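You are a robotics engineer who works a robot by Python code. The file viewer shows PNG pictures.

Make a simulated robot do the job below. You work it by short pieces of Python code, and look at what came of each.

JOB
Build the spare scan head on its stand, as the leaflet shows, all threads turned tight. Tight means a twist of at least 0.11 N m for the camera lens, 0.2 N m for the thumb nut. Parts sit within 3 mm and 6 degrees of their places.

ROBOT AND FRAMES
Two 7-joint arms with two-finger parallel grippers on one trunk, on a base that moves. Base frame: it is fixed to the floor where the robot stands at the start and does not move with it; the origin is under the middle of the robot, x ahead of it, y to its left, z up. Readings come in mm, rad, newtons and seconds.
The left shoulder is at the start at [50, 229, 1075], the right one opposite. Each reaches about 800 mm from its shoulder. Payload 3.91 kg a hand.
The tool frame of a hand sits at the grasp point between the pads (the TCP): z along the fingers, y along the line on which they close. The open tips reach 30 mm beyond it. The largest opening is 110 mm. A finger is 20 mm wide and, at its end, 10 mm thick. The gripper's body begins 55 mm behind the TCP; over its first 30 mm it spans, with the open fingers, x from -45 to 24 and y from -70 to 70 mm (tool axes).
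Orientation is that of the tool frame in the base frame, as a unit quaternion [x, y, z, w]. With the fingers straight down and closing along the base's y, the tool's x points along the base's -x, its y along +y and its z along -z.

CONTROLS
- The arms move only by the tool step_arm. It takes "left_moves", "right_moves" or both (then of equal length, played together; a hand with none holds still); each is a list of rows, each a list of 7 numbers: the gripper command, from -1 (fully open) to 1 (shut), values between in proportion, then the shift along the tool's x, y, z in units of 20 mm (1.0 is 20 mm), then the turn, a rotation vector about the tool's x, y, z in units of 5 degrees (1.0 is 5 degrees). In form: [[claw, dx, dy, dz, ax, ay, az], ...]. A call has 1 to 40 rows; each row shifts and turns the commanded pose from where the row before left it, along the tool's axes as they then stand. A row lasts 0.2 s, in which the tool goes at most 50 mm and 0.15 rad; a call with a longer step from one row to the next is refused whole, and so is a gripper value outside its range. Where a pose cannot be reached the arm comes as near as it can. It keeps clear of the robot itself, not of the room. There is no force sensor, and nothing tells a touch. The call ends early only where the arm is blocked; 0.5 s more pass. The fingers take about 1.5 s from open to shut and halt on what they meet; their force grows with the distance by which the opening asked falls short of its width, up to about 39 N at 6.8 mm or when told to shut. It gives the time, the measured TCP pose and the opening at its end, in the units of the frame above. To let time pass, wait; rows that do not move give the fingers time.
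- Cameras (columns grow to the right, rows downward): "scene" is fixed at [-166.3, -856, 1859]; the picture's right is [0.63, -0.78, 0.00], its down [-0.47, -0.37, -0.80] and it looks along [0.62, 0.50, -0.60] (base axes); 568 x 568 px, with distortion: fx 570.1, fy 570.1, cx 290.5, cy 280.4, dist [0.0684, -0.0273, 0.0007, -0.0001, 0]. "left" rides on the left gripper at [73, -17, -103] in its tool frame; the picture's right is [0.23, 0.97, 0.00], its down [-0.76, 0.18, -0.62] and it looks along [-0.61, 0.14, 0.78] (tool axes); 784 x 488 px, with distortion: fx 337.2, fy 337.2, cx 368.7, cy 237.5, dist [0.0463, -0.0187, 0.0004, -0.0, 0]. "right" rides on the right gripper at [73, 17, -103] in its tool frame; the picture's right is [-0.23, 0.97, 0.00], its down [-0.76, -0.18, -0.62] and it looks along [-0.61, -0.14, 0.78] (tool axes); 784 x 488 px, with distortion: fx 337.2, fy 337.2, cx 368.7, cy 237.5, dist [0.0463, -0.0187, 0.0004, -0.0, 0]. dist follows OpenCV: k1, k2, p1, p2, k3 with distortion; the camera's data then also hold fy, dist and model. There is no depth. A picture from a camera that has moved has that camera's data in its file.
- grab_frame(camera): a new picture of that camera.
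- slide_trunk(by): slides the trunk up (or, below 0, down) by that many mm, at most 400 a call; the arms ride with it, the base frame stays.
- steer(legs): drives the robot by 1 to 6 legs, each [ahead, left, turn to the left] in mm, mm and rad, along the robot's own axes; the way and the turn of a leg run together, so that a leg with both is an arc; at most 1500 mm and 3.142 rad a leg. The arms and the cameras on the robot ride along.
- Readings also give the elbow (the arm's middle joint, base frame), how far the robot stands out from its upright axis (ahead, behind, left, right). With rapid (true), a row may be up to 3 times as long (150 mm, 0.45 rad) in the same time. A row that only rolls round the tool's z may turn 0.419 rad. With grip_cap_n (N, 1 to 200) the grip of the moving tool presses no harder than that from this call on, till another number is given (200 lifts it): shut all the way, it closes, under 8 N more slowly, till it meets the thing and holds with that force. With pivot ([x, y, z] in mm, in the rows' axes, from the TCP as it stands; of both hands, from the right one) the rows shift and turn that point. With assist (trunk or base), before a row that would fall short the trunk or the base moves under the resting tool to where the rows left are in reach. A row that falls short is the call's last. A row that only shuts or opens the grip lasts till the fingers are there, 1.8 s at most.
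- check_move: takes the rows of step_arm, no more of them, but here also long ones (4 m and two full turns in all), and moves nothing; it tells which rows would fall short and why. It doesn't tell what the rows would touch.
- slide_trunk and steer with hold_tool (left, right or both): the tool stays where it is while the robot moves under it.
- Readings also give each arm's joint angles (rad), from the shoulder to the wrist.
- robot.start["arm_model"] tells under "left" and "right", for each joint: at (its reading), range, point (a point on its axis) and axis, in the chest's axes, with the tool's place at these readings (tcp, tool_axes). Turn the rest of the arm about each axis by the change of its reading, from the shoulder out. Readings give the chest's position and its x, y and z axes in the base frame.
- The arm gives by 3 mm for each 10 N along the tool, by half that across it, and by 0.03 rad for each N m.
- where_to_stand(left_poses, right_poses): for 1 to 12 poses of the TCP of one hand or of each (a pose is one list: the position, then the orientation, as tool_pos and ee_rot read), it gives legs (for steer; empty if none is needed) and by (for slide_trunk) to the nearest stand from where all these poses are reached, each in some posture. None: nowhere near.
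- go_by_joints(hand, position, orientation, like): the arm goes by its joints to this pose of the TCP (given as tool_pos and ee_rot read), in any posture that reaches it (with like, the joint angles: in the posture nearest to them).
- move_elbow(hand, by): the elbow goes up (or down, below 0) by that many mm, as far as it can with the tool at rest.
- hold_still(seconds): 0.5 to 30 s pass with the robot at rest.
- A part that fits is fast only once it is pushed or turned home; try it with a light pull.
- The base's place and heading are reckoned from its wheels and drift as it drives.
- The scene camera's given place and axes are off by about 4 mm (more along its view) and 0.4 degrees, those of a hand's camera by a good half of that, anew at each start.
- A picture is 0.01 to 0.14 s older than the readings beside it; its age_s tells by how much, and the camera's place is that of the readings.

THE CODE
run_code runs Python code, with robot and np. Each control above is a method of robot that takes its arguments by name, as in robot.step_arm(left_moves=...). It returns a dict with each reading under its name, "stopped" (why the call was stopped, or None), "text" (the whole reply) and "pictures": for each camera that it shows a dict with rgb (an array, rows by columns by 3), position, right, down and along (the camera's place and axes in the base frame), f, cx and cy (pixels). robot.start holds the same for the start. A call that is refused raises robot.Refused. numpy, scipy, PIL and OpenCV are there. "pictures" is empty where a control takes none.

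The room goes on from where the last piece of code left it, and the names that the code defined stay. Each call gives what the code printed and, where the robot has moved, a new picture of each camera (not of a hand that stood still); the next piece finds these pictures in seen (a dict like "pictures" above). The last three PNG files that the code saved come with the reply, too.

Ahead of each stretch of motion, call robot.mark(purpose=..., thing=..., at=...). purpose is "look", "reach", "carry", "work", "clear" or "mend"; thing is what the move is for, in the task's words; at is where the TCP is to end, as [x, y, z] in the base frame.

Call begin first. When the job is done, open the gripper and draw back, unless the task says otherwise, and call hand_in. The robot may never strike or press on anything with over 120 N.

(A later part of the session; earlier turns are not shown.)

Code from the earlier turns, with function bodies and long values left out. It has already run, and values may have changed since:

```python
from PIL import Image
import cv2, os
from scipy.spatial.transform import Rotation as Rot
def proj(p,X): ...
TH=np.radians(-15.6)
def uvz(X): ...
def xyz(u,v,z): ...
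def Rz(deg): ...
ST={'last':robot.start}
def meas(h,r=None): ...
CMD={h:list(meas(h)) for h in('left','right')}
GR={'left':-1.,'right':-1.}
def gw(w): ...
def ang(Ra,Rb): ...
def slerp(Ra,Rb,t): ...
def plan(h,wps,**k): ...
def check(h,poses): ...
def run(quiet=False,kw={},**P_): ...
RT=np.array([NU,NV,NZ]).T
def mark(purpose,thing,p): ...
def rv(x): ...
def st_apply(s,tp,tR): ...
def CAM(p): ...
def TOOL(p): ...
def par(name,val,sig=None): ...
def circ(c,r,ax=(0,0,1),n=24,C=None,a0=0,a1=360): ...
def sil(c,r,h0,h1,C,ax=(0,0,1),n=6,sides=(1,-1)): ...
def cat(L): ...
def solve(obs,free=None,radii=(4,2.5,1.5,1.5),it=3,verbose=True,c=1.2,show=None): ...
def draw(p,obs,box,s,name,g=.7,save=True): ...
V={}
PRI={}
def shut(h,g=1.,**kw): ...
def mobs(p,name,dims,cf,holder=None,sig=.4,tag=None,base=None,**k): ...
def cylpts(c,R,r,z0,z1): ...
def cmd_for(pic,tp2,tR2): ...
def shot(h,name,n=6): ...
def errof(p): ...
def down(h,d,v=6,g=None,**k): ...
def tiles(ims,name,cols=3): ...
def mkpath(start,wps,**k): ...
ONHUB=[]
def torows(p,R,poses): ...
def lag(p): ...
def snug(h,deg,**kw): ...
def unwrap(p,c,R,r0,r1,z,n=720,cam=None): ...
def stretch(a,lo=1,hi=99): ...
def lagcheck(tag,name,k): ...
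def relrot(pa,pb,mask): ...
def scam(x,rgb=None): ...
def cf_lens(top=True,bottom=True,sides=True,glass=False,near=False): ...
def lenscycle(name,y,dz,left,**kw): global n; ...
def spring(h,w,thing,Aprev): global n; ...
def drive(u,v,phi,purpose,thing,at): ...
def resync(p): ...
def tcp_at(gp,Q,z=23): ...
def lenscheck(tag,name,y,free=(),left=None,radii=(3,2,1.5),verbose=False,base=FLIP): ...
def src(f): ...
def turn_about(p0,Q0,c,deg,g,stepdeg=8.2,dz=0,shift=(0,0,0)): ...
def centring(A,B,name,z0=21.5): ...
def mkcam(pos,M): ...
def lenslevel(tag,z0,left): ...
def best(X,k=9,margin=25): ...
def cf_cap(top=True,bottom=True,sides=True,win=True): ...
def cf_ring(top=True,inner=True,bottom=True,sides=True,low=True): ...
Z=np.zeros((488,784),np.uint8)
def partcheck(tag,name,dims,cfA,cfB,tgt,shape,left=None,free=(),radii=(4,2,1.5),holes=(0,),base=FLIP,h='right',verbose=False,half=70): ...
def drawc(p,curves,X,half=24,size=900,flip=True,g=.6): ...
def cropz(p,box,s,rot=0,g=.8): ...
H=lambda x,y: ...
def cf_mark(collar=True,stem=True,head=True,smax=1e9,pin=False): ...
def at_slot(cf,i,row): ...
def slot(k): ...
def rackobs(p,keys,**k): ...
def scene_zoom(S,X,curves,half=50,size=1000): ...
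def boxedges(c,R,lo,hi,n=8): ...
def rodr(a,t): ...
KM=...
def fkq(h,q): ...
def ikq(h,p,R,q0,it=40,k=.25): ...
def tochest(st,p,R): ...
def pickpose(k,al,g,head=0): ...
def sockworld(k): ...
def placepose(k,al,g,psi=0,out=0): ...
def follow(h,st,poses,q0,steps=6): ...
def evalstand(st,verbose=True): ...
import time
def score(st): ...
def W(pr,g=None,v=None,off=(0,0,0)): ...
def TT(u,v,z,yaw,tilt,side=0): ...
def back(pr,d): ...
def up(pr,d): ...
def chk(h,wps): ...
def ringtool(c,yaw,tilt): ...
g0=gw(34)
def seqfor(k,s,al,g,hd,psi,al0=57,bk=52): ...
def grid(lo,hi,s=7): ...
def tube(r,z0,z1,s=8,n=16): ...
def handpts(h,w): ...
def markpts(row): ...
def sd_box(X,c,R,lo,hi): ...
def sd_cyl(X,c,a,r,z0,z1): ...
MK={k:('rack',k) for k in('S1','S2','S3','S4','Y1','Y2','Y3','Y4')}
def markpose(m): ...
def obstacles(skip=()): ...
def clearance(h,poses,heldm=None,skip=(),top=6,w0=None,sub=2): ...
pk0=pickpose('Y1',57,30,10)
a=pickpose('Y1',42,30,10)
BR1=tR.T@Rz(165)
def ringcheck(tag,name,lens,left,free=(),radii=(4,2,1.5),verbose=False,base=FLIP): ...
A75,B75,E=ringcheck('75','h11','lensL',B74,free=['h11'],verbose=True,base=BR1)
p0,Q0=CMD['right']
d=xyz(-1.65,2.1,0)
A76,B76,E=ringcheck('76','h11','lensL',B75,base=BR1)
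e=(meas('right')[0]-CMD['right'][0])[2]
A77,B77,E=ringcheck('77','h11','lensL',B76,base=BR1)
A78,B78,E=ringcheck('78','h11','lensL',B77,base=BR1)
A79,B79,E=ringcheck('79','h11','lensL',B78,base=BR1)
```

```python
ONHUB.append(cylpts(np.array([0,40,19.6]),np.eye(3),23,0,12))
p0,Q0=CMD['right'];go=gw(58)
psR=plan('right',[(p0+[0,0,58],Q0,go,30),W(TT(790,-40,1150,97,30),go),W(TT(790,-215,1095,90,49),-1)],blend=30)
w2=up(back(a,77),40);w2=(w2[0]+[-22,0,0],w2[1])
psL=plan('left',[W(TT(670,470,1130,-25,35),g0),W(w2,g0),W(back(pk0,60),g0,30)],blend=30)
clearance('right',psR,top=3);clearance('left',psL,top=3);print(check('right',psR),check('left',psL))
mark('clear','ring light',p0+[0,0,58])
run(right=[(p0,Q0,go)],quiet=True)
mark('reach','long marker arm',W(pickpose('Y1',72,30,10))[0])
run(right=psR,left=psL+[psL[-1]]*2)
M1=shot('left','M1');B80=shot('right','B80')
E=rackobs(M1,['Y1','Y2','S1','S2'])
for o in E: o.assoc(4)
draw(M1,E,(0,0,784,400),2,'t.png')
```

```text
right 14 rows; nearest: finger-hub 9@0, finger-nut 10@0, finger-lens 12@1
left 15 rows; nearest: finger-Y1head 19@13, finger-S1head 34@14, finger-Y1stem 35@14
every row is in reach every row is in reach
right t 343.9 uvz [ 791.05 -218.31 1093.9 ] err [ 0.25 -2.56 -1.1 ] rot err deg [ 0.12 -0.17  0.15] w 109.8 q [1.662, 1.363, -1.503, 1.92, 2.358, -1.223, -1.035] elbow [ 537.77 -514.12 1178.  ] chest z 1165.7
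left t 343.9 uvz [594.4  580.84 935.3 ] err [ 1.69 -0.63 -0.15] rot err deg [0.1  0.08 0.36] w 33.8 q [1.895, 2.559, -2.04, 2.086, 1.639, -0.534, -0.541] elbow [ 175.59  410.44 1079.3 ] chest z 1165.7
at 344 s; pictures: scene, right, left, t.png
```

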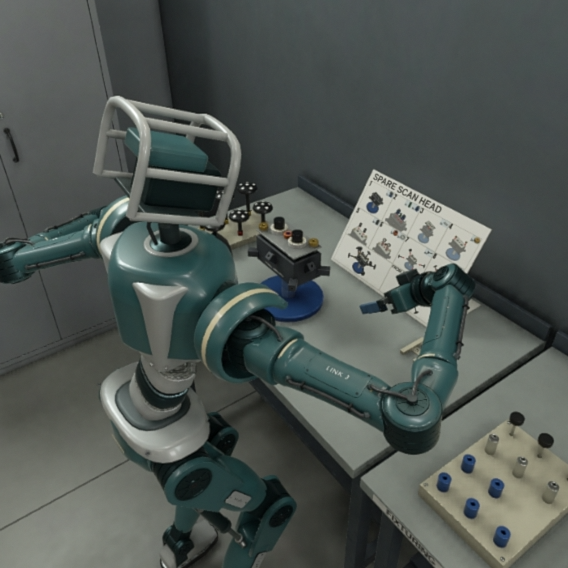

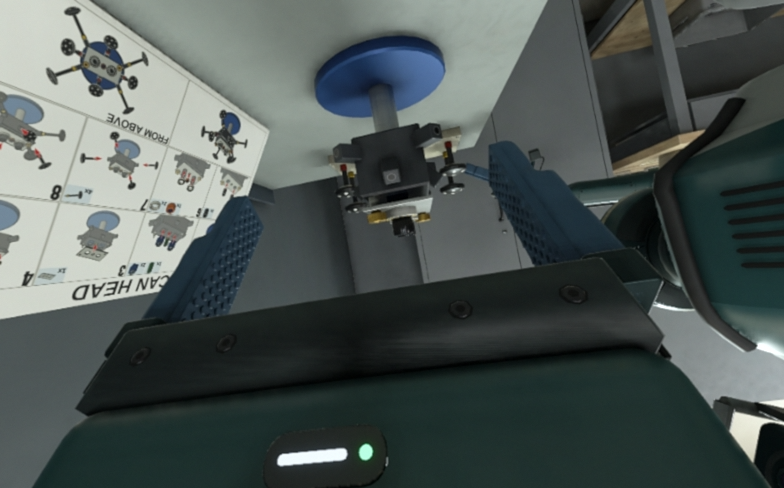

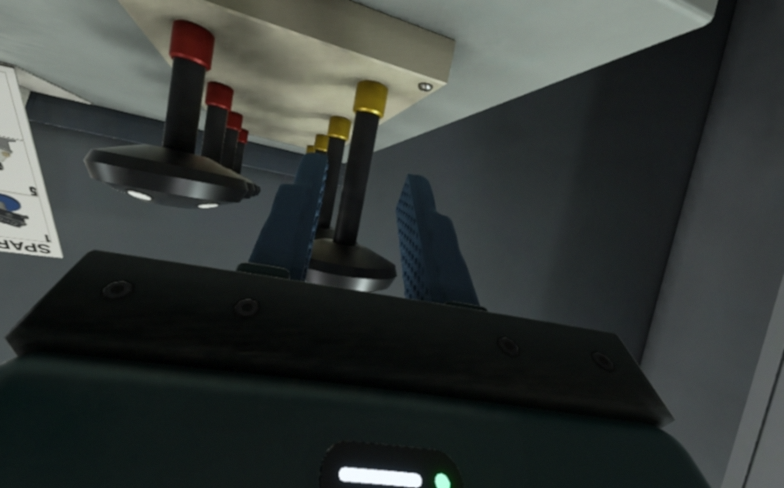

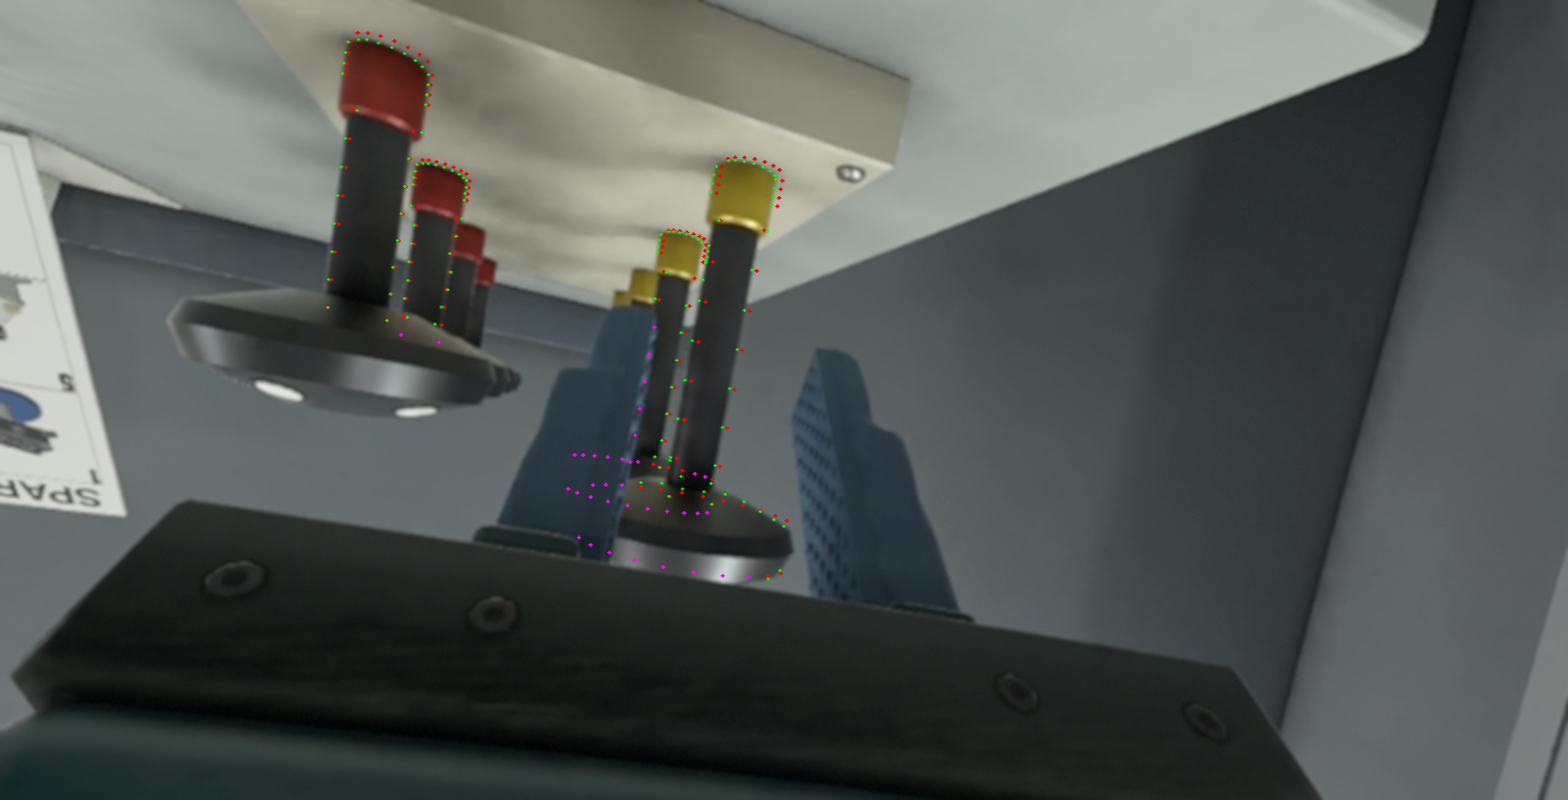

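```python
def cf_mk(collar=True,stem=True,head=False,smax=1e9,pin=False,top=True,smin=0,bottom=True):
    """origin: underside of collar. d: collar dia, collar height, stem dia, head dia, rim thickness, dome height, pin dia, pin length"""
    def cf(Cl,C0,d,Lh):
        L=[];h=Lh[0]
        if collar:
            L+=[sil((0,0,0),d[0]/2,1.5,d[1]-2,Cl,n=6)]
            if bottom: L+=[circ((0,0,0),d[0]/2,n=7,C=Cl,a0=-60,a1=60)]
            if top and C0[2]<d[1]+15: L+=[circ((0,0,d[1]),d[0]/2-.3,n=5,C=Cl,a0=-40,a1=40)]
        if stem:
            t=min(h-12,smax)
            L+=[sil((0,0,0),d[2]/2,max(d[1]+6,smin),t,Cl,n=10)]
        if pin: L+=[sil((0,0,0),d[6]/2,-d[7]+2.5,-4,Cl,n=8)]
        return cat(L)
    return cf
V['md'][1]=16;PRI['md'][0][1]=16
def rackobs(p,keys,**k): return [mobs(p,'rack',['pitch','md','L'+q[0]],at_slot(cf_mk(**k),int(q[1]),q[0]),tag=q,occ=Z) for q in keys]
PRI['rack']=(V['rack'].copy(),np.array([2,2,2,1e-5,1e-5,.3]));PRI['pitch']=(np.array([90.,90]),np.array([.1,.1]))
E=rackobs(M1,['Y1','S1'],top=False)+rackobs(M1,['Y2','S2'],top=False,smax=40)
solve(E,free=['rack','pitch','md'],radii=(5,3,2,1.5))
im=draw(M1,E,(70,0,420,310),4,'',save=False).copy();cM=CAM(M1)
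for k in('S1','Y1'):
    c=slot(k);e1=(cM['position']-c)*[1,1,0];e1/=np.linalg.norm(e1);e2=np.cross([0,0,1],e1)
    for z in range(0,125 if k=='Y1' else 90,5):
        for rr,e in((31,e2),(-31,e2),(6,e2),(8.5,e1)):
            q=proj(cM,c+e*rr+[0,0,z])[0];cv2.circle(im,tuple(((q-[70,0]+.5)*4).round().astype(int).tolist()),2 if z%10 else 3,(0,200,255) if z%50 else (255,255,0),-1)
Image.fromarray(im).save('t.png')
```

```text
md [17.31 16.   13.1  60.    9.    6.    8.   15.  ] +- [0.07 3.   0.06 3.   3.   0.   0.   0.  ]
pitch [90.02 89.97] +- [0.09 0.09]
rack [795.22 549.4  861.67   0.     0.     0.82] +- [0.28 0.06 0.09 0.   0.   0.03]
M1/Y1 n39 0.19; M1/S1 n39 0.28; M1/Y2 n33 0.25; M1/S2 n39 0.58
at 344 s; pictures: t.png
```

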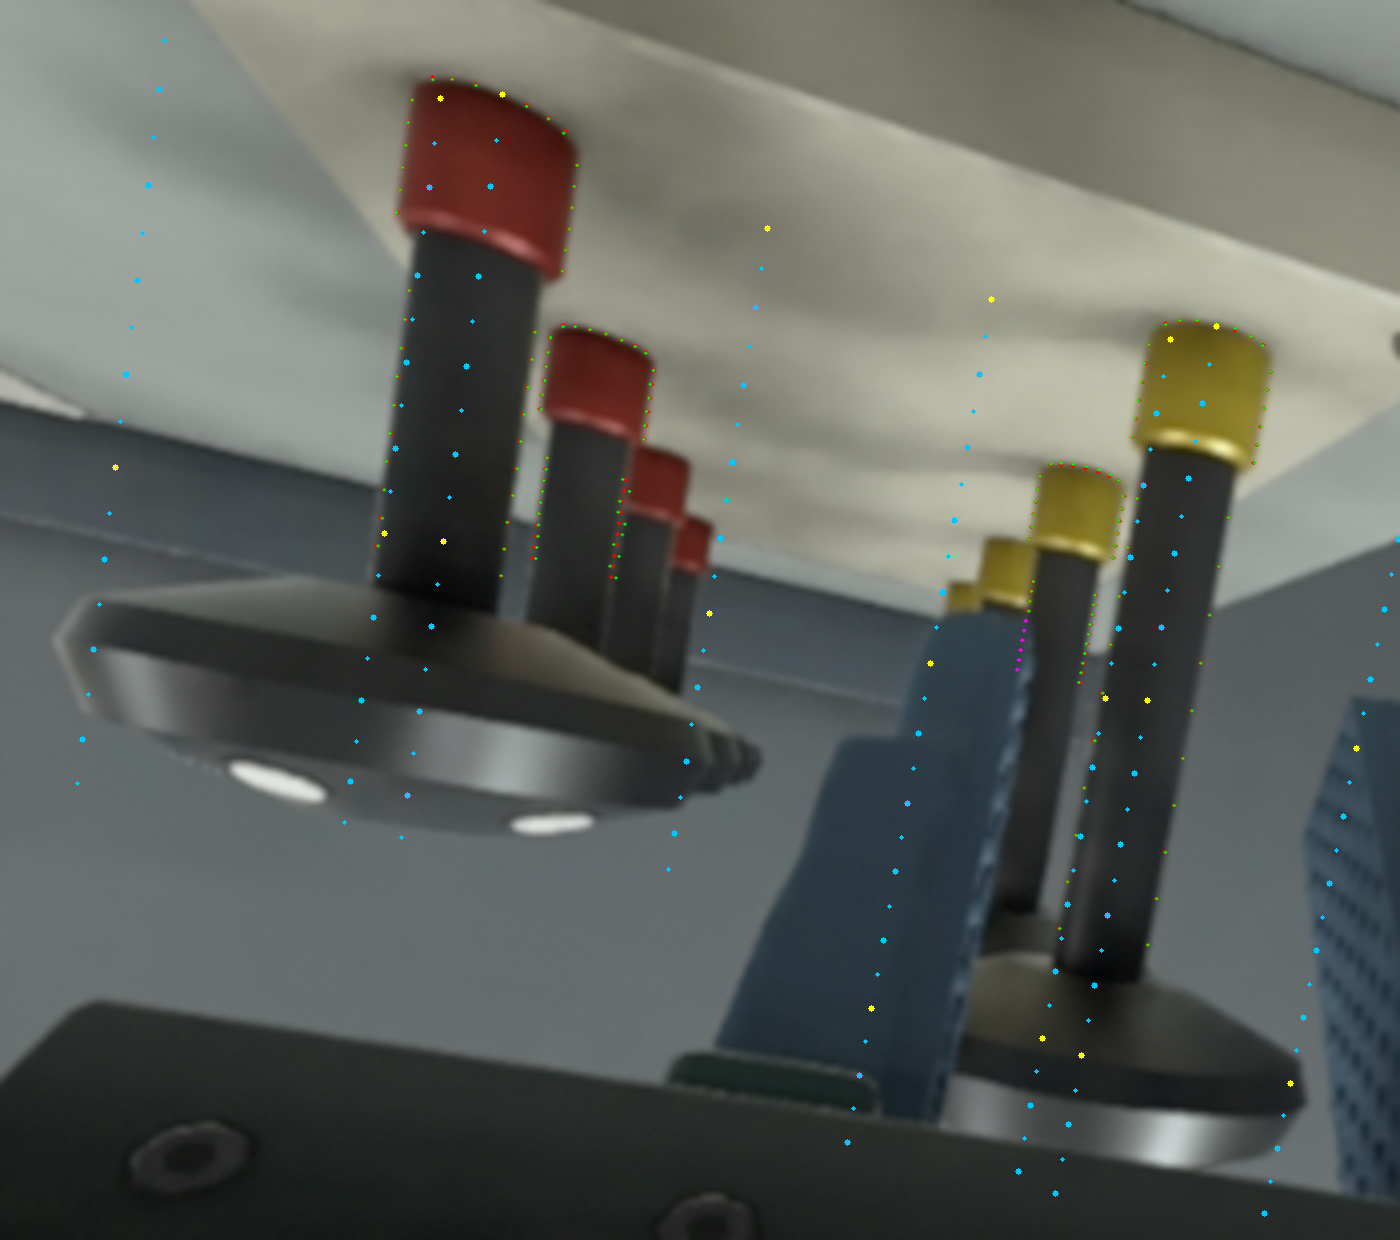

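```python
ZG=24.;V['md'][3]=66;V['LS'][0]=64;V['LY'][0]=96.3
def markpts(row):
    h=V['L'+row][0];d=V['md'];return {'head':np.vstack([tube(30,h,h+11,11,28),tube(33,h+5,h+5.1,6,28),tube(18,h-4,h+17,21),[[0,0,h+20]]]),'stem':np.vstack([tube(6.5,16,h-8,8,8),tube(8.7,0,16,8,10)]),'pin':tube(4,-d[7],0,6,6)}
def sd_head(X,c,a,h):
    z=(X-c)@a-h;r=np.linalg.norm(X-c-(z+h)[:,None]*a,axis=1)
    return np.max([(-z+(r-30)*.34)*.947,(r-30)*.86-z*.51,(r-33)*.89+(z-5)*.45,((z-11)+(r-30)*.42)*.92,z-20,-8-z,r-33],0)
_ob0=obstacles
def obstacles(skip=()):
    O=_ob0()
    for m in MK:
        if MK[m] is None: continue
        c,a=markpose(m);h=V['L'+m[0]][0]
        O[m+'head']=(lambda X,c=c,a=a,h=h:sd_head(X,c,a,h))
        O[m+'stem']=(lambda X,c=c,a=a,h=h:np.minimum(sd_cyl(X,c,a,6.5,0,h),sd_cyl(X,c,a,8.7,0,16)))
    return {k:f for k,f in O.items() if k not in skip}
pk=pickpose('Y1',72,33,10);pg,Qg=cmd_for(M1,*pk)
ps=plan('left',[(pg,Qg,g0)],v=22,w=.1);ps+=[ps[-1]]
clearance('left',ps,top=6);print(check('left',ps))
```

```text
left 6 rows; nearest: finger-Y1stem 10@3, finger-rack 22@4, finger-S1head 24@2, body-Y1head 29@5, finger-Y1head 30@1, finger-table 45@4
every row is in reach
at 344 s; pictures: scene
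```

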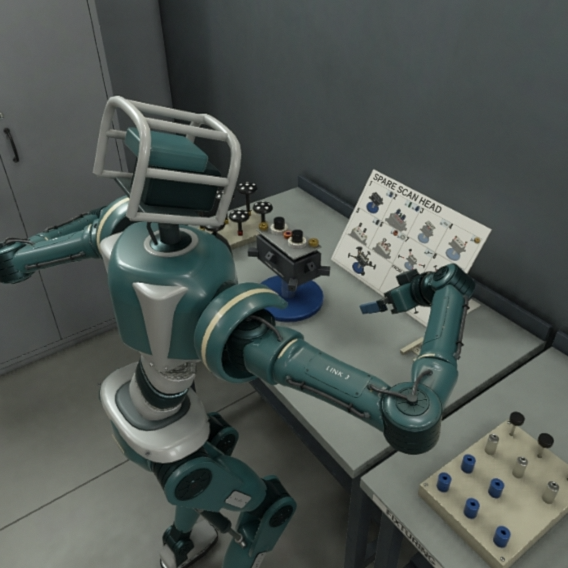

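```python
run(left=ps)
M2=shot('left','M2');PRI['d_M2']=(np.zeros(6),np.array([1.5,1.5,1.5,.15,.15,.15]))
def rackobs(p,keys,**k): return [mobs(p,'rack',['pitch','md','L'+q[0]],at_slot(cf_mk(**k),int(q[1]),q[0]),tag=q,occ=Z) for q in keys]
E=rackobs(M2,['Y1','S1'],top=False,bottom=False)+rackobs(M2,['S2'],top=False,smax=40,bottom=False)
solve(E,free=['d_M2'],radii=(6,4,2,1.5))
tp,tR=TOOL(M2);print('grip point in tool',tR.T@(slot('Y1')+[0,0,33]-tp),'axis',tR.T@[0,0,1],errof(M2))
draw(M2,E,(0,0,600,340),2.6,'t.png')
```

```text
left t 345.4 uvz [640.18 587.19 902.1 ] err [ 1.7  -1.22 -0.34] rot err deg [-0.03  0.14  0.01] w 33.8 q [2.147, 2.557, -2.297, 1.923, 2.014, -0.319, -1.087] elbow [ 203.2   410.47 1018.  ] chest z 1165.3
d_M2 [-0.51  0.27  0.    0.03  0.11 -0.06] +- [0.09 0.04 1.5  0.06 0.12 0.03]
M2/Y1 n30 0.44; M2/S1 n32 0.63; M2/S2 n32 0.57
grip point in tool [ 0.38  0.1  23.7 ] axis [-0.95 -0.   -0.31] (array([ 1.33, -0.41, -0.06]), array([ 0.06,  0.23, -0.09]))
at 345 s; pictures: scene, left, t.png
```

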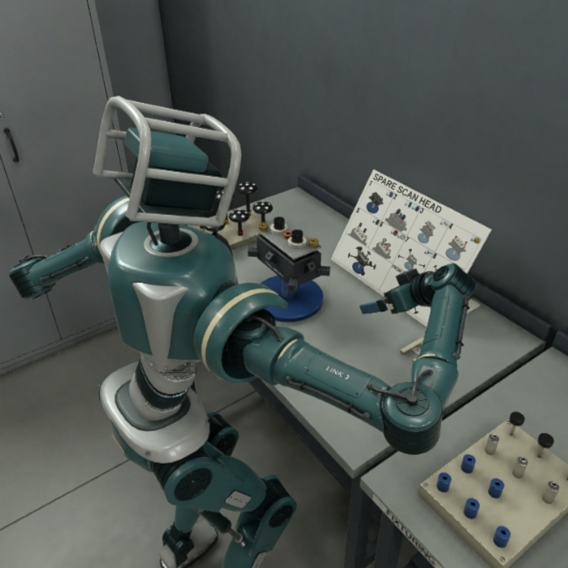

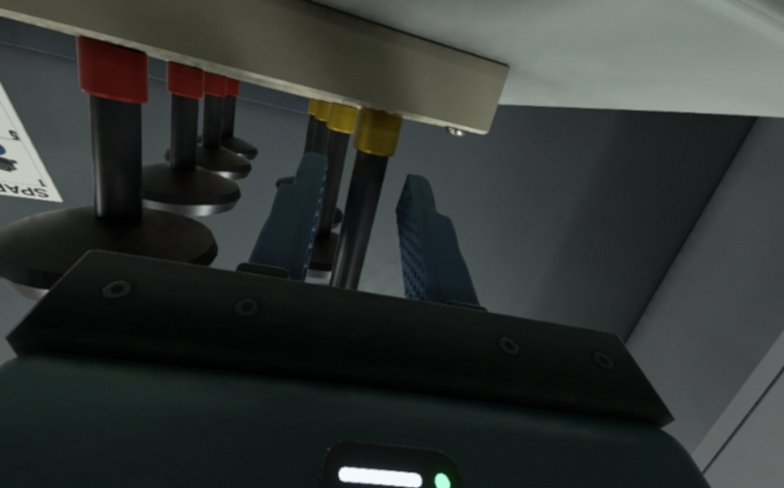

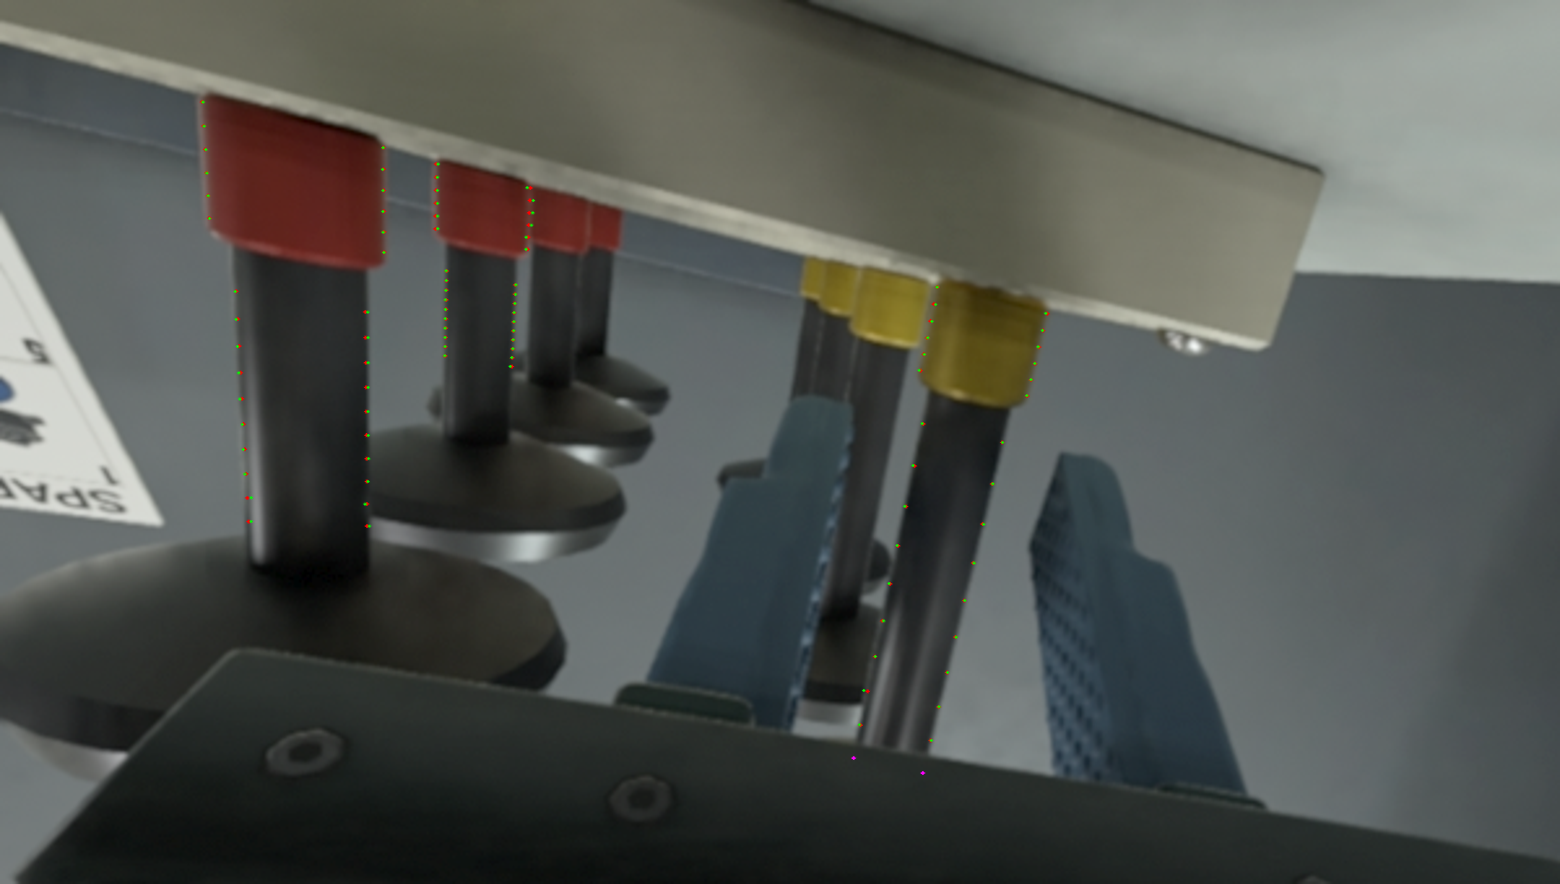

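```python
shut('left')
M3=shot('left','M3')
p0,Q0=CMD['left']
mark('carry','long marker arm',W(placepose('FR',72,33))[0])
ps=plan('left',[(p0+[0,0,34],Q0,1)],v=12);print(check('left',ps))
run(left=ps+[ps[-1]])
M4=shot('left','M4')
tiles([cropz(M3,(280,40,480,300),4,g=.6),cropz(M4,(280,40,480,300),4,g=.6)],'t.png',2)
```

```text
width 12.4 t 346.2
every row is in reach
left t 347.5 uvz [640.15 587.28 937.1 ] err [ 1.67 -1.12  0.66] rot err deg [0.13 0.14 0.03] w 12.4 q [2.002, 2.492, -2.211, 1.993, 2.072, -0.255, -1.018] elbow [ 196.1   425.51 1056.6 ] chest z 1166.1
at 348 s; pictures: scene, left, t.png
```

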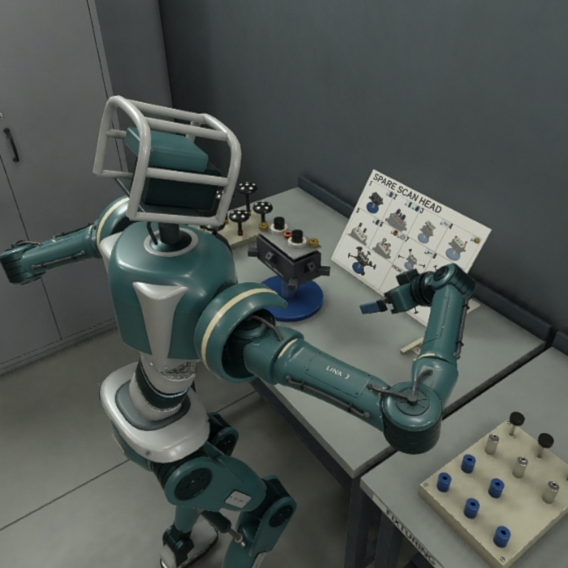

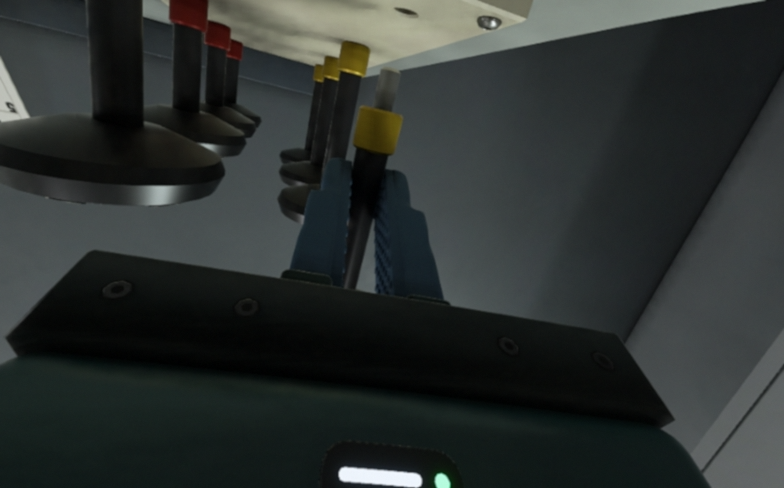

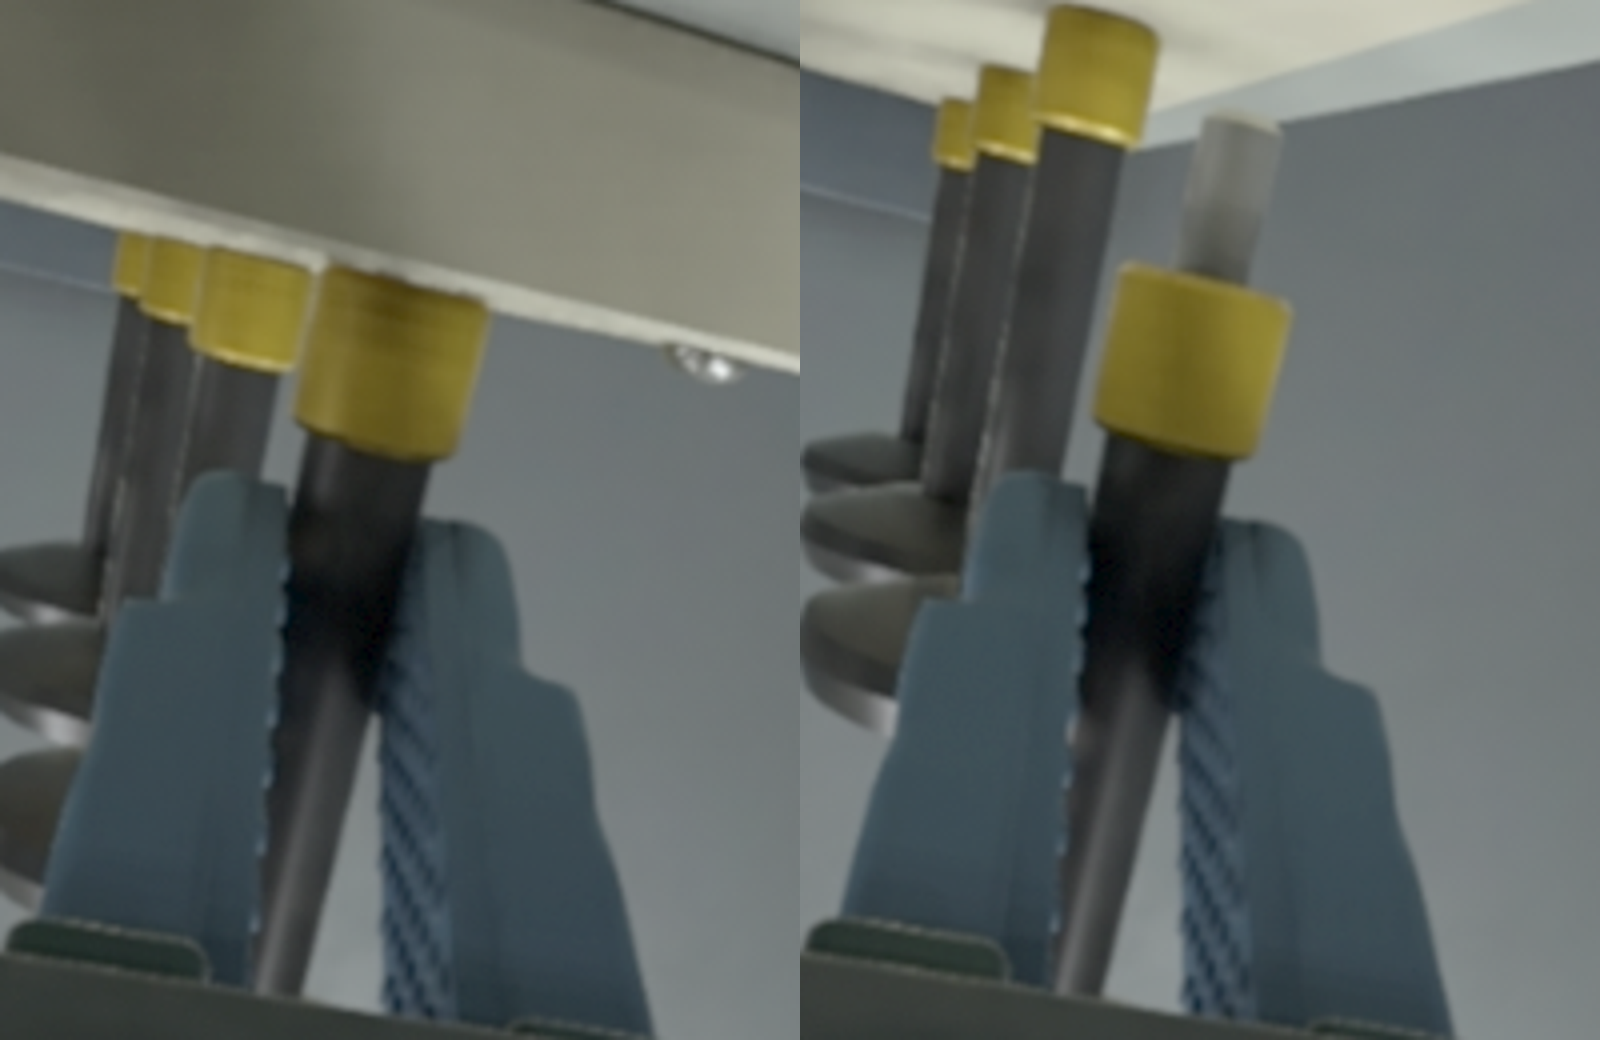

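```python
def cf_mk(collar=True,stem=True,smax=1e9,pin=False,top=True,smin=0,bottom=True):
    """origin: underside of collar. d: collar dia, collar height, stem dia, head dia, rim thickness, dome height, pin dia, pin length"""
    def cf(Cl,C0,d,Lh):
        L=[];h=Lh[0]
        if collar:
            L+=[sil((0,0,0),d[0]/2,1.5,d[1]-2,Cl,n=8)]
            if bottom and C0[2]>-12: L+=[circ((0,0,0),d[0]/2-.2,n=7,C=Cl,a0=-60,a1=60)]
            if top and C0[2]<d[1]+6: L+=[circ((0,0,d[1]),d[0]/2-.4,n=7,C=Cl,a0=-50,a1=50)]
        if stem:
            L+=[sil((0,0,0),d[2]/2,max(d[1]+3,smin),min(h-12,smax),Cl,n=10)]
        if pin: L+=[sil((0,0,0),d[6]/2,-d[7]+2,-2.5,Cl,n=8)]+([circ((0,0,-d[7]),d[6]/2-.6,n=4,C=Cl,a0=-45,a1=45)] if pin!='sides' else [])
        return cat(L)
    return cf
for k in('M1','M2','M3','M4'): PRI['d_'+k]=(np.zeros(6),np.array([.7,.7,.7,.1,.1,.1]))
V['d_M3'][:]=V['d_M2']+np.r_[M2['tp']-M3['tp'],0,0,0]
PRI['md']=(V['md'].copy(),np.array([.5,.5,.5,1e-5,1e-5,1e-5,1,2]));V['md'][6]=7.5
tp,tR=TOOL(M3);BM=tR.T.copy();par('hm',np.r_[tR.T@(slot('Y1')-tp),0,0,0],[1,1,1,.3,.3,1e-5])
E=rackobs(M1,['Y1','S1'])+rackobs(M1,['Y2','S2'],smax=40)+rackobs(M2,['Y1','S1'],bottom=False)+rackobs(M2,['S2'],smax=40,bottom=False)
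E+=rackobs(M3,['Y1'],bottom=False,smax=22)+rackobs(M3,['S1'],bottom=False)+rackobs(M3,['S2'],smax=40,bottom=False)
E+=rackobs(M4,['S1'],collar=False,smin=25)+rackobs(M4,['S2'],smax=40,bottom=False)+rackobs(M4,['Y2'],smax=30)
E+=[mobs(M4,'hm',['md','LY'],cf_mk(pin=True,smax=22),M4,base=BM,tag='held')]
solve(E,free=['rack','md','hm','d_M1','d_M2','d_M3','d_M4'],radii=(4,2.5,1.5,1.5))
tp,tR=TOOL(M3);print('from rack',tR.T@(slot('Y1')-tp),tR.T@[0,0,1],'own fit',V['hm'][:3],(rv(V['hm'][3:])@BM)[:,2])
tiles([draw(M3,E,(0,0,480,300),2,'',save=False),draw(M4,E,(300,30,470,200),3.5,'',save=False)],'t.png',2)
```

```text
d_M1 [ 0.56 -0.26  0.79  0.12 -0.05  0.02] +- [0.36 0.35 0.36 0.04 0.05 0.06]
d_M2 [ 0.13  0.08 -0.21  0.06  0.07 -0.01] +- [0.35 0.35 0.36 0.04 0.05 0.06]
d_M3 [-0.57  0.47 -0.51  0.07 -0.02 -0.08] +- [0.35 0.35 0.36 0.04 0.05 0.06]
d_M4 [-0.31 -0.16 -0.25  0.05  0.01  0.06] +- [0.37 0.35 0.38 0.08 0.09 0.06]
hm [31.98 -0.16 34.58 -0.23  0.05  0.  ] +- [0.17 0.06 0.51 0.25 0.29 0.  ]
md [17.22 15.28 13.32 66.    9.    6.    8.02 13.98] +- [0.03 0.1  0.02 0.   0.   0.   0.11 0.11]
rack [795.9  549.35 862.32   0.     0.     0.87] +- [0.35 0.37 0.35 0.   0.   0.05]
M1/Y1 n43 0.22; M1/S1 n43 0.25; M1/Y2 n38 0.24; M1/S2 n43 0.53; M2/Y1 n40 0.34; M2/S1 n43 0.34; M2/S2 n43 0.49; M3/Y1 n35 0.27; M3/S1 n43 0.43; M3/S2 n43 0.51; M4/S1 n19 0.33; M4/S2 n31 0.54; M4/Y2 n42 0.37; M4/held n68 0.47
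from rack [30.9  -0.09 34.96] [-0.95 -0.   -0.31] own fit [31.98 -0.16 34.58] [-0.95 -0.   -0.31]
at 348 s; pictures: t.png
```

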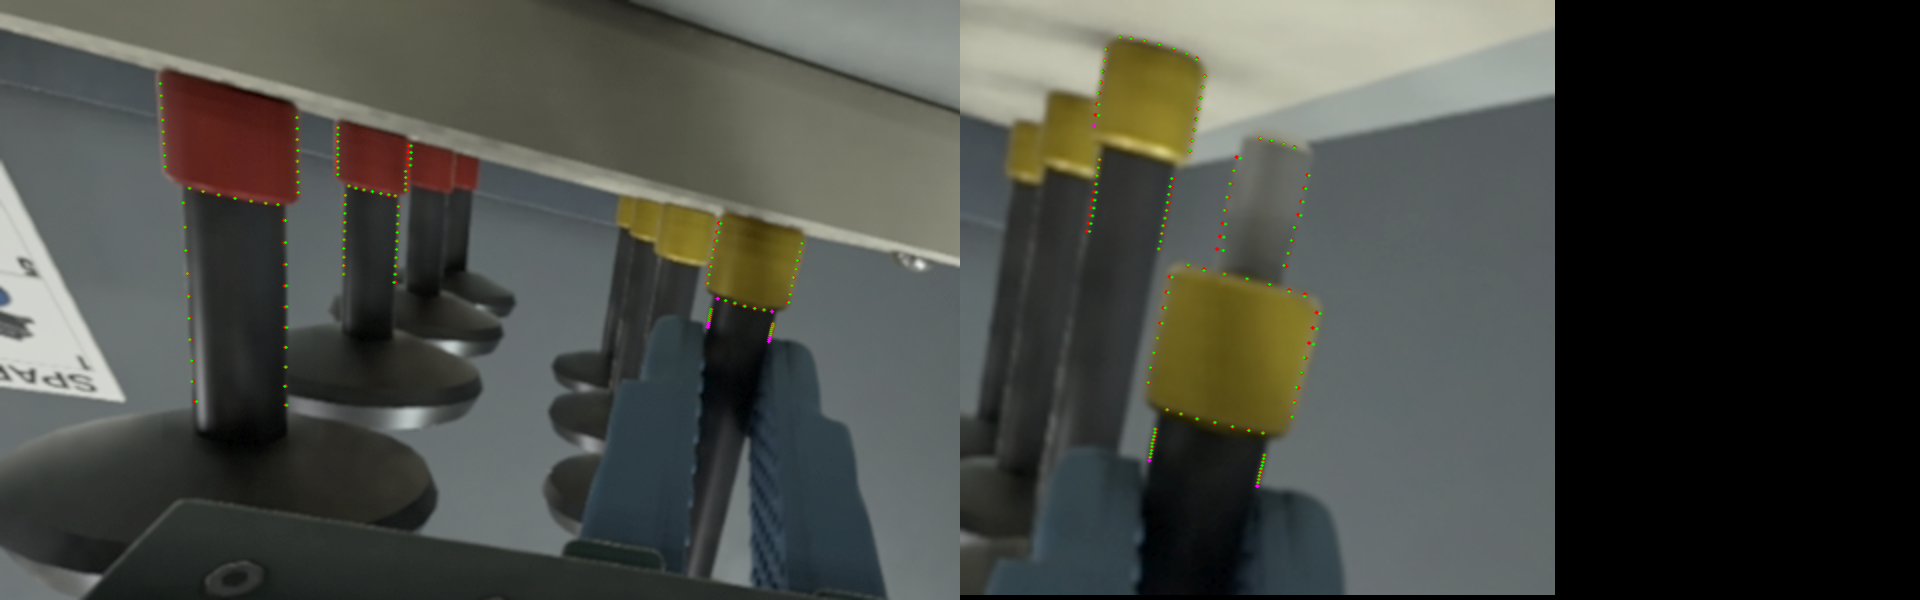

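```python
V['hm'][:]=[31.75,-.13,35.2,-.1,0,0];MK['Y1']=None
def heldm(row): return (row,V['hm'][:3],rv(V['hm'][3:])@BM)
def goal(k,al,psi,out):
    _,R=placepose(k,al,0,psi);c,S=sockworld(k);a=S[:,2];m=R@(rv(V['hm'][3:])@BM)[:,2]
    R=Rot.align_vectors([a],[m])[0].as_matrix()@R;return c+a*out-R@V['hm'][:3],R
def outward(pr,k,d): return (pr[0]+sockworld(k)[1][:,2]*d,pr[1])
pre=goal('FR',72,0,20)
ps=plan('left',[W(TT(655,580,1030,8,58),1,30),W(TT(770,350,1165,-15,20),1),W(TT(865,70,1150,-42,-12),1),W(up(outward(pre,'FR',8),70),1),W(outward(pre,'FR',6),1,28),W(pre,1,12)],blend=40)
ps+=[ps[-1]]*2
clearance('left',ps,heldm('Y'),top=8);print(check('left',ps),chk('left',[ps[i] for i in range(3,len(ps),4)]+[W(goal('FR',72,0,-4),1)]));print(np.array([uvz(x[0]) for x in ps]).round().tolist())
```

```text
left 26 rows; nearest: pin-sockFR 6@23, pin-nut 20@18, pin-rack 23@0, pin-hub 24@19, pin-lens 27@14, finger-S1head 30@0, stem-lens 31@13, head-Y2head 38@0
left hand would fall short: row 16, 17, 18, 19, 20, 21 (row 16: joint 1, 2 at its end (1 is at the shoulder); short by 32.0 mm and 0.07 rad; another posture of the arm reaches the last pose; with assist the robot looks for a place from which the rows are in reach) every row is in reach
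[[640.0, 588.0, 945.0], [645.0, 585.0, 971.0], [652.0, 582.0, 1000.0], [662.0, 569.0, 1030.0], [677.0, 540.0, 1053.0], [693.0, 507.0, 1072.0], [710.0, 474.0, 1092.0], [726.0, 441.0, 1111.0], [742.0, 408.0, 1130.0], [759.0, 375.0, 1150.0], [775.0, 339.0, 1162.0], [789.0, 300.0, 1162.0], [802.0, 260.0, 1160.0], [815.0, 221.0, 1158.0], [828.0, 181.0, 1156.0], [842.0, 142.0, 1154.0], [855.0, 103.0, 1152.0], [870.0, 67.0, 1138.0], [885.0, 42.0, 1108.0], [898.0, 22.0, 1076.0], [903.0, 14.0, 1044.0], [903.0, 14.0, 1016.0], [901.0, 16.0, 994.0], [898.0, 19.0, 994.0], [898.0, 19.0, 994.0], [898.0, 19.0, 994.0]]
at 348 s; pictures: scene
```

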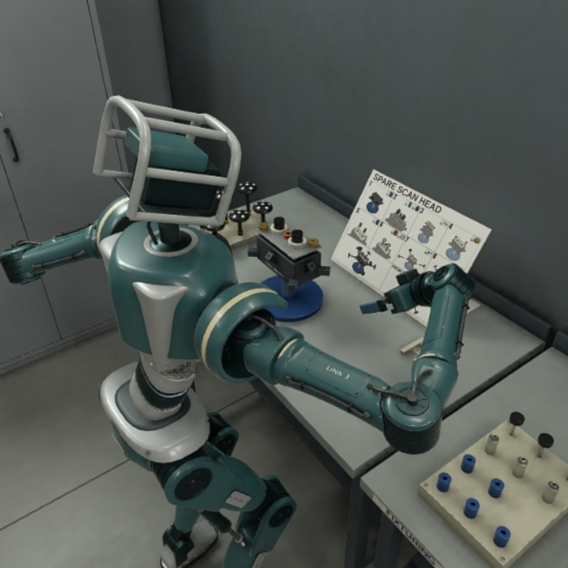

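```python
def curstand():
    r=ST['last'];c=uvz(r['chest position']);a=np.array(r['chest axes']);return np.r_[c,np.degrees(np.arctan2(a[0][1],a[0][0])-TH)]
def simpath(h,poses,q0,k=0,Wt=np.ones(7),sub=4):
    st=curstand();q=np.array(q0,float);out=[];lo,hi=KM[h]['rng'].T;p0,R0=fkq(h,q)[:2]
    for P_ in poses:
        p1,R1_=tochest(st,uvz(P_[0]),RT.T@P_[1]);dv=cv2.Rodrigues(R1_@R0.T)[0].ravel()
        for t in np.linspace(0,1,sub+1)[1:]:
            p,R=p0+(p1-p0)*t,cv2.Rodrigues(dv*t)[0]@R0;free=np.ones(7)
            for i in range(6):
                c,Rc,P,A=fkq(h,q);e=np.r_[(p-c)/300,cv2.Rodrigues(R@Rc.T)[0].ravel()]
                J=np.vstack([np.cross(A,c-P).T/300,A.T]);D=np.diag(free/Wt);Ji=D@J.T@np.linalg.inv(J@D@J.T+1e-5*np.eye(6))
                dq=Ji@e
                if i==0 and k: dq+=(np.eye(7)-Ji@J)@(-(np.exp(-(hi-q)/.25)-np.exp(-(q-lo)/.25)))*k
                qn=np.clip(q+dq,lo,hi);free[qn!=q+dq]=1e-3;q=qn
        c,Rc,P,A=fkq(h,q);out.append((q.copy(),np.linalg.norm(p-c),Rz(st[3])@P[3]+st[:3]));p0,R0=p1,R1_
    return out
for k in(0,.02,.05,.1): print(k,simpath('left',psL,B79['q'],k)[-1])
print('true',M1['q'])
print('right');
for k in(0,.02,.05,.1): print(k,simpath('right',psR,A79['q'],k)[-1])
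print('true',B80['q'])
for k in(0,.05):
    print(k)
    for i,o in enumerate(simpath('left',ps,M4['q'],k)):
        if i%3==0 or i>14: print(i,o[0],round(o[1]),o[2].round())
```

```text
0 (array([ 1.9 ,  2.57, -2.04,  2.09,  1.64, -0.54, -0.54]), np.float64(5.968678303002193e-10), array([ 174.69,  409.63, 1076.11]))
0.02 (array([ 1.9 ,  2.57, -2.04,  2.09,  1.64, -0.54, -0.54]), np.float64(3.7810894179130323e-10), array([ 174.69,  409.63, 1076.11]))
0.05 (array([ 1.9 ,  2.57, -2.04,  2.09,  1.64, -0.54, -0.54]), np.float64(3.5958393763383785e-11), array([ 174.69,  409.63, 1076.11]))
0.1 (array([ 1.87,  2.55, -2.04,  2.09,  1.66, -0.51, -0.55]), np.float64(2.604892696897332e-13), array([ 174.22,  412.54, 1083.3 ]))
true [ 1.9   2.56 -2.04  2.09  1.64 -0.53 -0.54]
right
0 (array([ 1.66,  1.36, -1.5 ,  1.92,  2.36, -1.22, -1.03]), np.float64(1.8198773652309366e-13), array([ 537.18, -514.8 , 1175.33]))
0.02 (array([ 1.65,  1.36, -1.48,  1.92,  2.35, -1.23, -1.03]), np.float64(8.526512829121202e-14), array([ 537.37, -514.77, 1174.21]))
0.05 (array([ 1.62,  1.36, -1.45,  1.92,  2.35, -1.23, -1.02]), np.float64(6.355287432313019e-14), array([ 537.6 , -514.73, 1172.77]))
0.1 (array([ 1.59,  1.36, -1.42,  1.92,  2.34, -1.23, -1.02]), np.float64(1.7053025658242404e-13), array([ 537.92, -514.66, 1170.86]))
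true [ 1.66  1.36 -1.5   1.92  2.36 -1.22 -1.03]
0
0 [ 1.93  2.45 -2.17  2.01  2.07 -0.23 -0.96] 0 [ 196.  436. 1075.]
3 [ 1.08  2.29 -1.5   2.15  2.09 -0.15 -0.46] 0 [ 239.  475. 1257.]
6 [ 0.51  2.38 -0.77  2.25  2.13 -0.4  -0.09] 0 [ 313.  455. 1361.]
9 [ 0.13  2.43 -0.1   2.08  2.36 -0.84  0.01] 0 [ 396.  440. 1400.]
12 [-0.32  2.57  0.47  1.85  2.41 -1.13  0.12] 0 [ 509.  403. 1412.]
15 [-1.15  2.57  1.54  1.49  1.93 -1.82  0.39] 45 [ 657.  401. 1276.]
16 [-1.15  2.57  1.51  1.37  1.97 -1.85  0.34] 106 [ 657.  401. 1275.]
17 [-1.15  2.57  1.47  1.28  2.   -1.86  0.31] 159 [ 658.  401. 1275.]
18 [-1.15  2.57  1.4   1.23  2.02 -1.81  0.29] 196 [ 658.  401. 1273.]
19 [-1.15  2.57  1.33  1.2   2.04 -1.76  0.27] 229 [ 658.  401. 1272.]
20 [-1.15  2.57  1.28  1.2   2.05 -1.69  0.27] 243 [ 659.  402. 1271.]
21 [-1.15  2.57  1.23  1.23  2.04 -1.63  0.27] 246 [ 659.  402. 1270.]
22 [-1.15  2.57  1.2   1.25  2.04 -1.58  0.27] 247 [ 659.  402. 1269.]
23 [-1.15  2.57  1.2   1.26  2.04 -1.58  0.27] 242 [ 659.  402. 1269.]
24 [-1.15  2.57  1.2   1.26  2.04 -1.58  0.27] 242 [ 659.  402. 1269.]
25 [-1.15  2.57  1.2   1.26  2.04 -1.58  0.27] 242 [ 659.  402. 1269.]
0.05
0 [ 1.92  2.45 -2.17  2.01  2.08 -0.23 -0.97] 0 [ 197.  437. 1076.]
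3 [ 1.07  2.29 -1.5   2.15  2.12 -0.15 -0.48] 0 [ 240.  475. 1259.]
6 [ 0.51  2.39 -0.77  2.25  2.13 -0.39 -0.09] 0 [ 314.  455. 1362.]
9 [ 0.14  2.37 -0.06  2.08  2.29 -0.88  0.07] 0 [ 396.  454. 1388.]
12 [-0.32  2.57  0.47  1.85  2.41 -1.13  0.12] 0 [ 509.  403. 1412.]
15 [-1.15  2.57  1.55  1.49  1.93 -1.83  0.39] 45 [ 657.  401. 1276.]
16 [-1.15  2.57  1.51  1.37  1.97 -1.85  0.34] 106 [ 657.  401. 1275.]
17 [-1.15  2.57  1.47  1.28  2.   -1.86  0.31] 159 [ 658.  401. 1275.]
18 [-1.15  2.57  1.4   1.23  2.02 -1.81  0.29] 196 [ 658.  401. 1273.]
19 [-1.15  2.57  1.34  1.2   2.04 -1.76  0.27] 229 [ 658.  401. 1272.]
20 [-1.15  2.57  1.28  1.2   2.04 -1.69  0.27] 243 [ 659.  402. 1271.]
21 [-1.15  2.57  1.24  1.23  2.04 -1.63  0.27] 246 [ 659.  402. 1270.]
22 [-1.15  2.57  1.2   1.25  2.04 -1.58  0.27] 246 [ 659.  402. 1270.]
23 [-1.15  2.57  1.2   1.26  2.04 -1.58  0.28] 242 [ 659.  402. 1270.]
24 [-1.15  2.57  1.2   1.26  2.04 -1.58  0.28] 242 [ 659.  402. 1270.]
25 [-1.15  2.57  1.2   1.26  2.04 -1.58  0.28] 242 [ 659.  402. 1270.]
at 348 s; pictures: none, as the robot has not moved
```

```python
def simq(h,poses,q0,st=None,sub=2):
    st=curstand() if st is None else st;q=np.array(q0,float);lo,hi=KM[h]['rng'].T;p0,R0=fkq(h,q)[:2];Q=[];Er=[];El=[];Mz=Rz(st[3]);I6=1e-5*np.eye(6)
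    for P_ in poses:
        p1,R1_=tochest(st,uvz(P_[0]),RT.T@P_[1]);dv=cv2.Rodrigues(R1_@R0.T)[0].ravel()
        for t in np.arange(1,sub+1)/sub:
            p,R=p0+(p1-p0)*t,cv2.Rodrigues(dv*t)[0]@R0;free=np.ones(7)
            for i in range(6):
                c,Rc,P,A=fkq(h,q);e=np.r_[(p-c)/300,cv2.Rodrigues(R@Rc.T)[0].ravel()]
                if e@e<2e-6: break
                J=np.vstack([np.cross(A,c-P).T/300,A.T]);JD=J*free;dq=JD.T@np.linalg.solve(JD@J.T+I6,e)
                qn=np.clip(q+dq,lo,hi);free[qn!=q+dq]=1e-3;q=qn
        Q.append(q.copy());Er.append(np.linalg.norm(e)*300);El.append(Mz@P[3]+st[:3]);p0,R0=p1,R1_
    return np.array(Q),np.array(Er),np.array(El)
def cloud(h,w,hm):
    P=dict(handpts(h,w))
    if hm: P.update({k:x@hm[2].T+hm[1] for k,x in markpts(hm[0]).items()})
    return np.vstack([x[::(1 if k=='pin' else 3)] for k,x in P.items()])
def gaps(poses,X0,O,start):
    s=V['st%d'%ST['stand']];Xs=[];prev=start
    for q in poses:
        for t in(.5,1):
            p,R=st_apply(s,uvz(prev[0]+(q[0]-prev[0])*t),RT.T@(q[1] if t==1 else slerp(prev[1],q[1],t)));Xs.append((p,X0@R.T+p))
        prev=q
    Pp=np.array([x[0] for x in Xs]);XX=np.array([x[1] for x in Xs]);d=np.full(len(Xs),99.)
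    for k,f in O.items():
        near=np.nonzero(f(Pp)<170)[0]
        if len(near): d[near]=np.minimum(d[near],f(XX[near].reshape(-1,3)).reshape(len(near),-1).min(1))
    return d.reshape(-1,2).min(1)
def route(h,head,mids,tail,hm=None,w=12,g=1,after=(),secs=25,need=22,skip=(),q0=None,start=None,sig=(25,25,25,12,12),free_rows=(0,0),wq=1.):
    """mids: list of (u,v,z,yaw,tilt); they are tuned for a short path with the joints off their limits"""
    O=obstacles(skip);X0=cloud(h,w,hm);st=curstand();q0=ST['last'][h+'_joint angles'] if q0 is None else q0;lo,hi=KM[h]['rng'].T
    start=start or (CMD[h][0],CMD[h][1],GR[h])
    def build(x): return mkpath(start,list(head)+[W(TT(*m),g) for m in x]+list(tail),blend=40,w=.135)
    def cost(x,best=1e9,show=False):
        ps=build(x);Q,Er,El=simq(h,ps+list(after),q0,st);mg=np.minimum(hi-Q,Q-lo);mg[:,3]=np.minimum(hi[3]-Q[:,3],Q[:,3]-.25)
        P=np.array([start[0]]+[p[0] for p in ps]);Rs=[start[1]]+[p[1] for p in ps]
        L=sum(max(np.linalg.norm(a-b)/42,ang(c,d)/.135) for a,b,c,d in zip(P,P[1:],Rs,Rs[1:]))+.004*np.linalg.norm(np.diff(P,axis=0),axis=1).sum()
        dq=np.abs(np.diff(np.vstack([q0,Q[:len(ps)]]),axis=0))
        c=L+Er.max()*.5+wq*(12*(np.maximum(.25-mg,0)**2).sum()+60*(np.maximum(.25-mg[len(ps)-1:],0)**2).sum(1).max())+40*(np.maximum(dq-.28,0)**2).sum()+.15*dq.sum()
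        if c>best and not show: return c
        d=gaps(ps,X0,O,start);dd=d[free_rows[0]:len(d)-free_rows[1]];c+=.05*(np.maximum(need-dd,0)**2).sum()
        if show: print('rows',len(ps),'err %.1f'%Er.max(),'min margins',mg.min(0),'end q',Q[len(ps)-1],'fastest joint %.2f'%dq.max(),'gaps',d.round().astype(int).tolist())
        return c
    x=np.array(mids,float);c=cost(x);t0=time.time();rng=np.random.default_rng(1);it=0
    while time.time()-t0<secs:
        f=1.6*(1-(time.time()-t0)/secs)+.2;y=x+rng.normal(size=x.shape)*np.array(sig)*f*(rng.random(x.shape)<.45);cy=cost(y,c);it+=1
        if cy<c: x,c=y,cy
    print('tries',it,'cost %.1f'%c,x.round().tolist());cost(x,show=True);return build(x),x
tail=[W(up(outward(pre,'FR',8),62),1),W(outward(pre,'FR',6),1,28),W(pre,1,12)]
ps,x=route('left',[],[(640,560,1015,0,55),(720,440,1080,-15,35),(850,120,1150,-40,-5)],tail,heldm('Y'),after=[W(goal('FR',72,0,-4),1)],secs=45,free_rows=(1,3))
print(check('left',ps))
```

```text
tries 181 cost 24.4 [[714.0, 516.0, 1044.0, -15.0, 69.0], [880.0, 328.0, 1029.0, -49.0, 40.0], [897.0, 199.0, 1090.0, -31.0, 13.0]]
rows 22 err 0.2 min margins [0.98 0.09 0.38 0.38 0.72 0.16 1.99] end q [ 1.72 -0.18 -1.92  0.72  1.96 -1.76  0.03] fastest joint 0.26 gaps [24, 21, 24, 24, 32, 40, 52, 72, 72, 54, 43, 29, 29, 31, 27, 22, 25, 25, 28, 15, 10, 6]
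every row is in reach
at 348 s; pictures: scene
```

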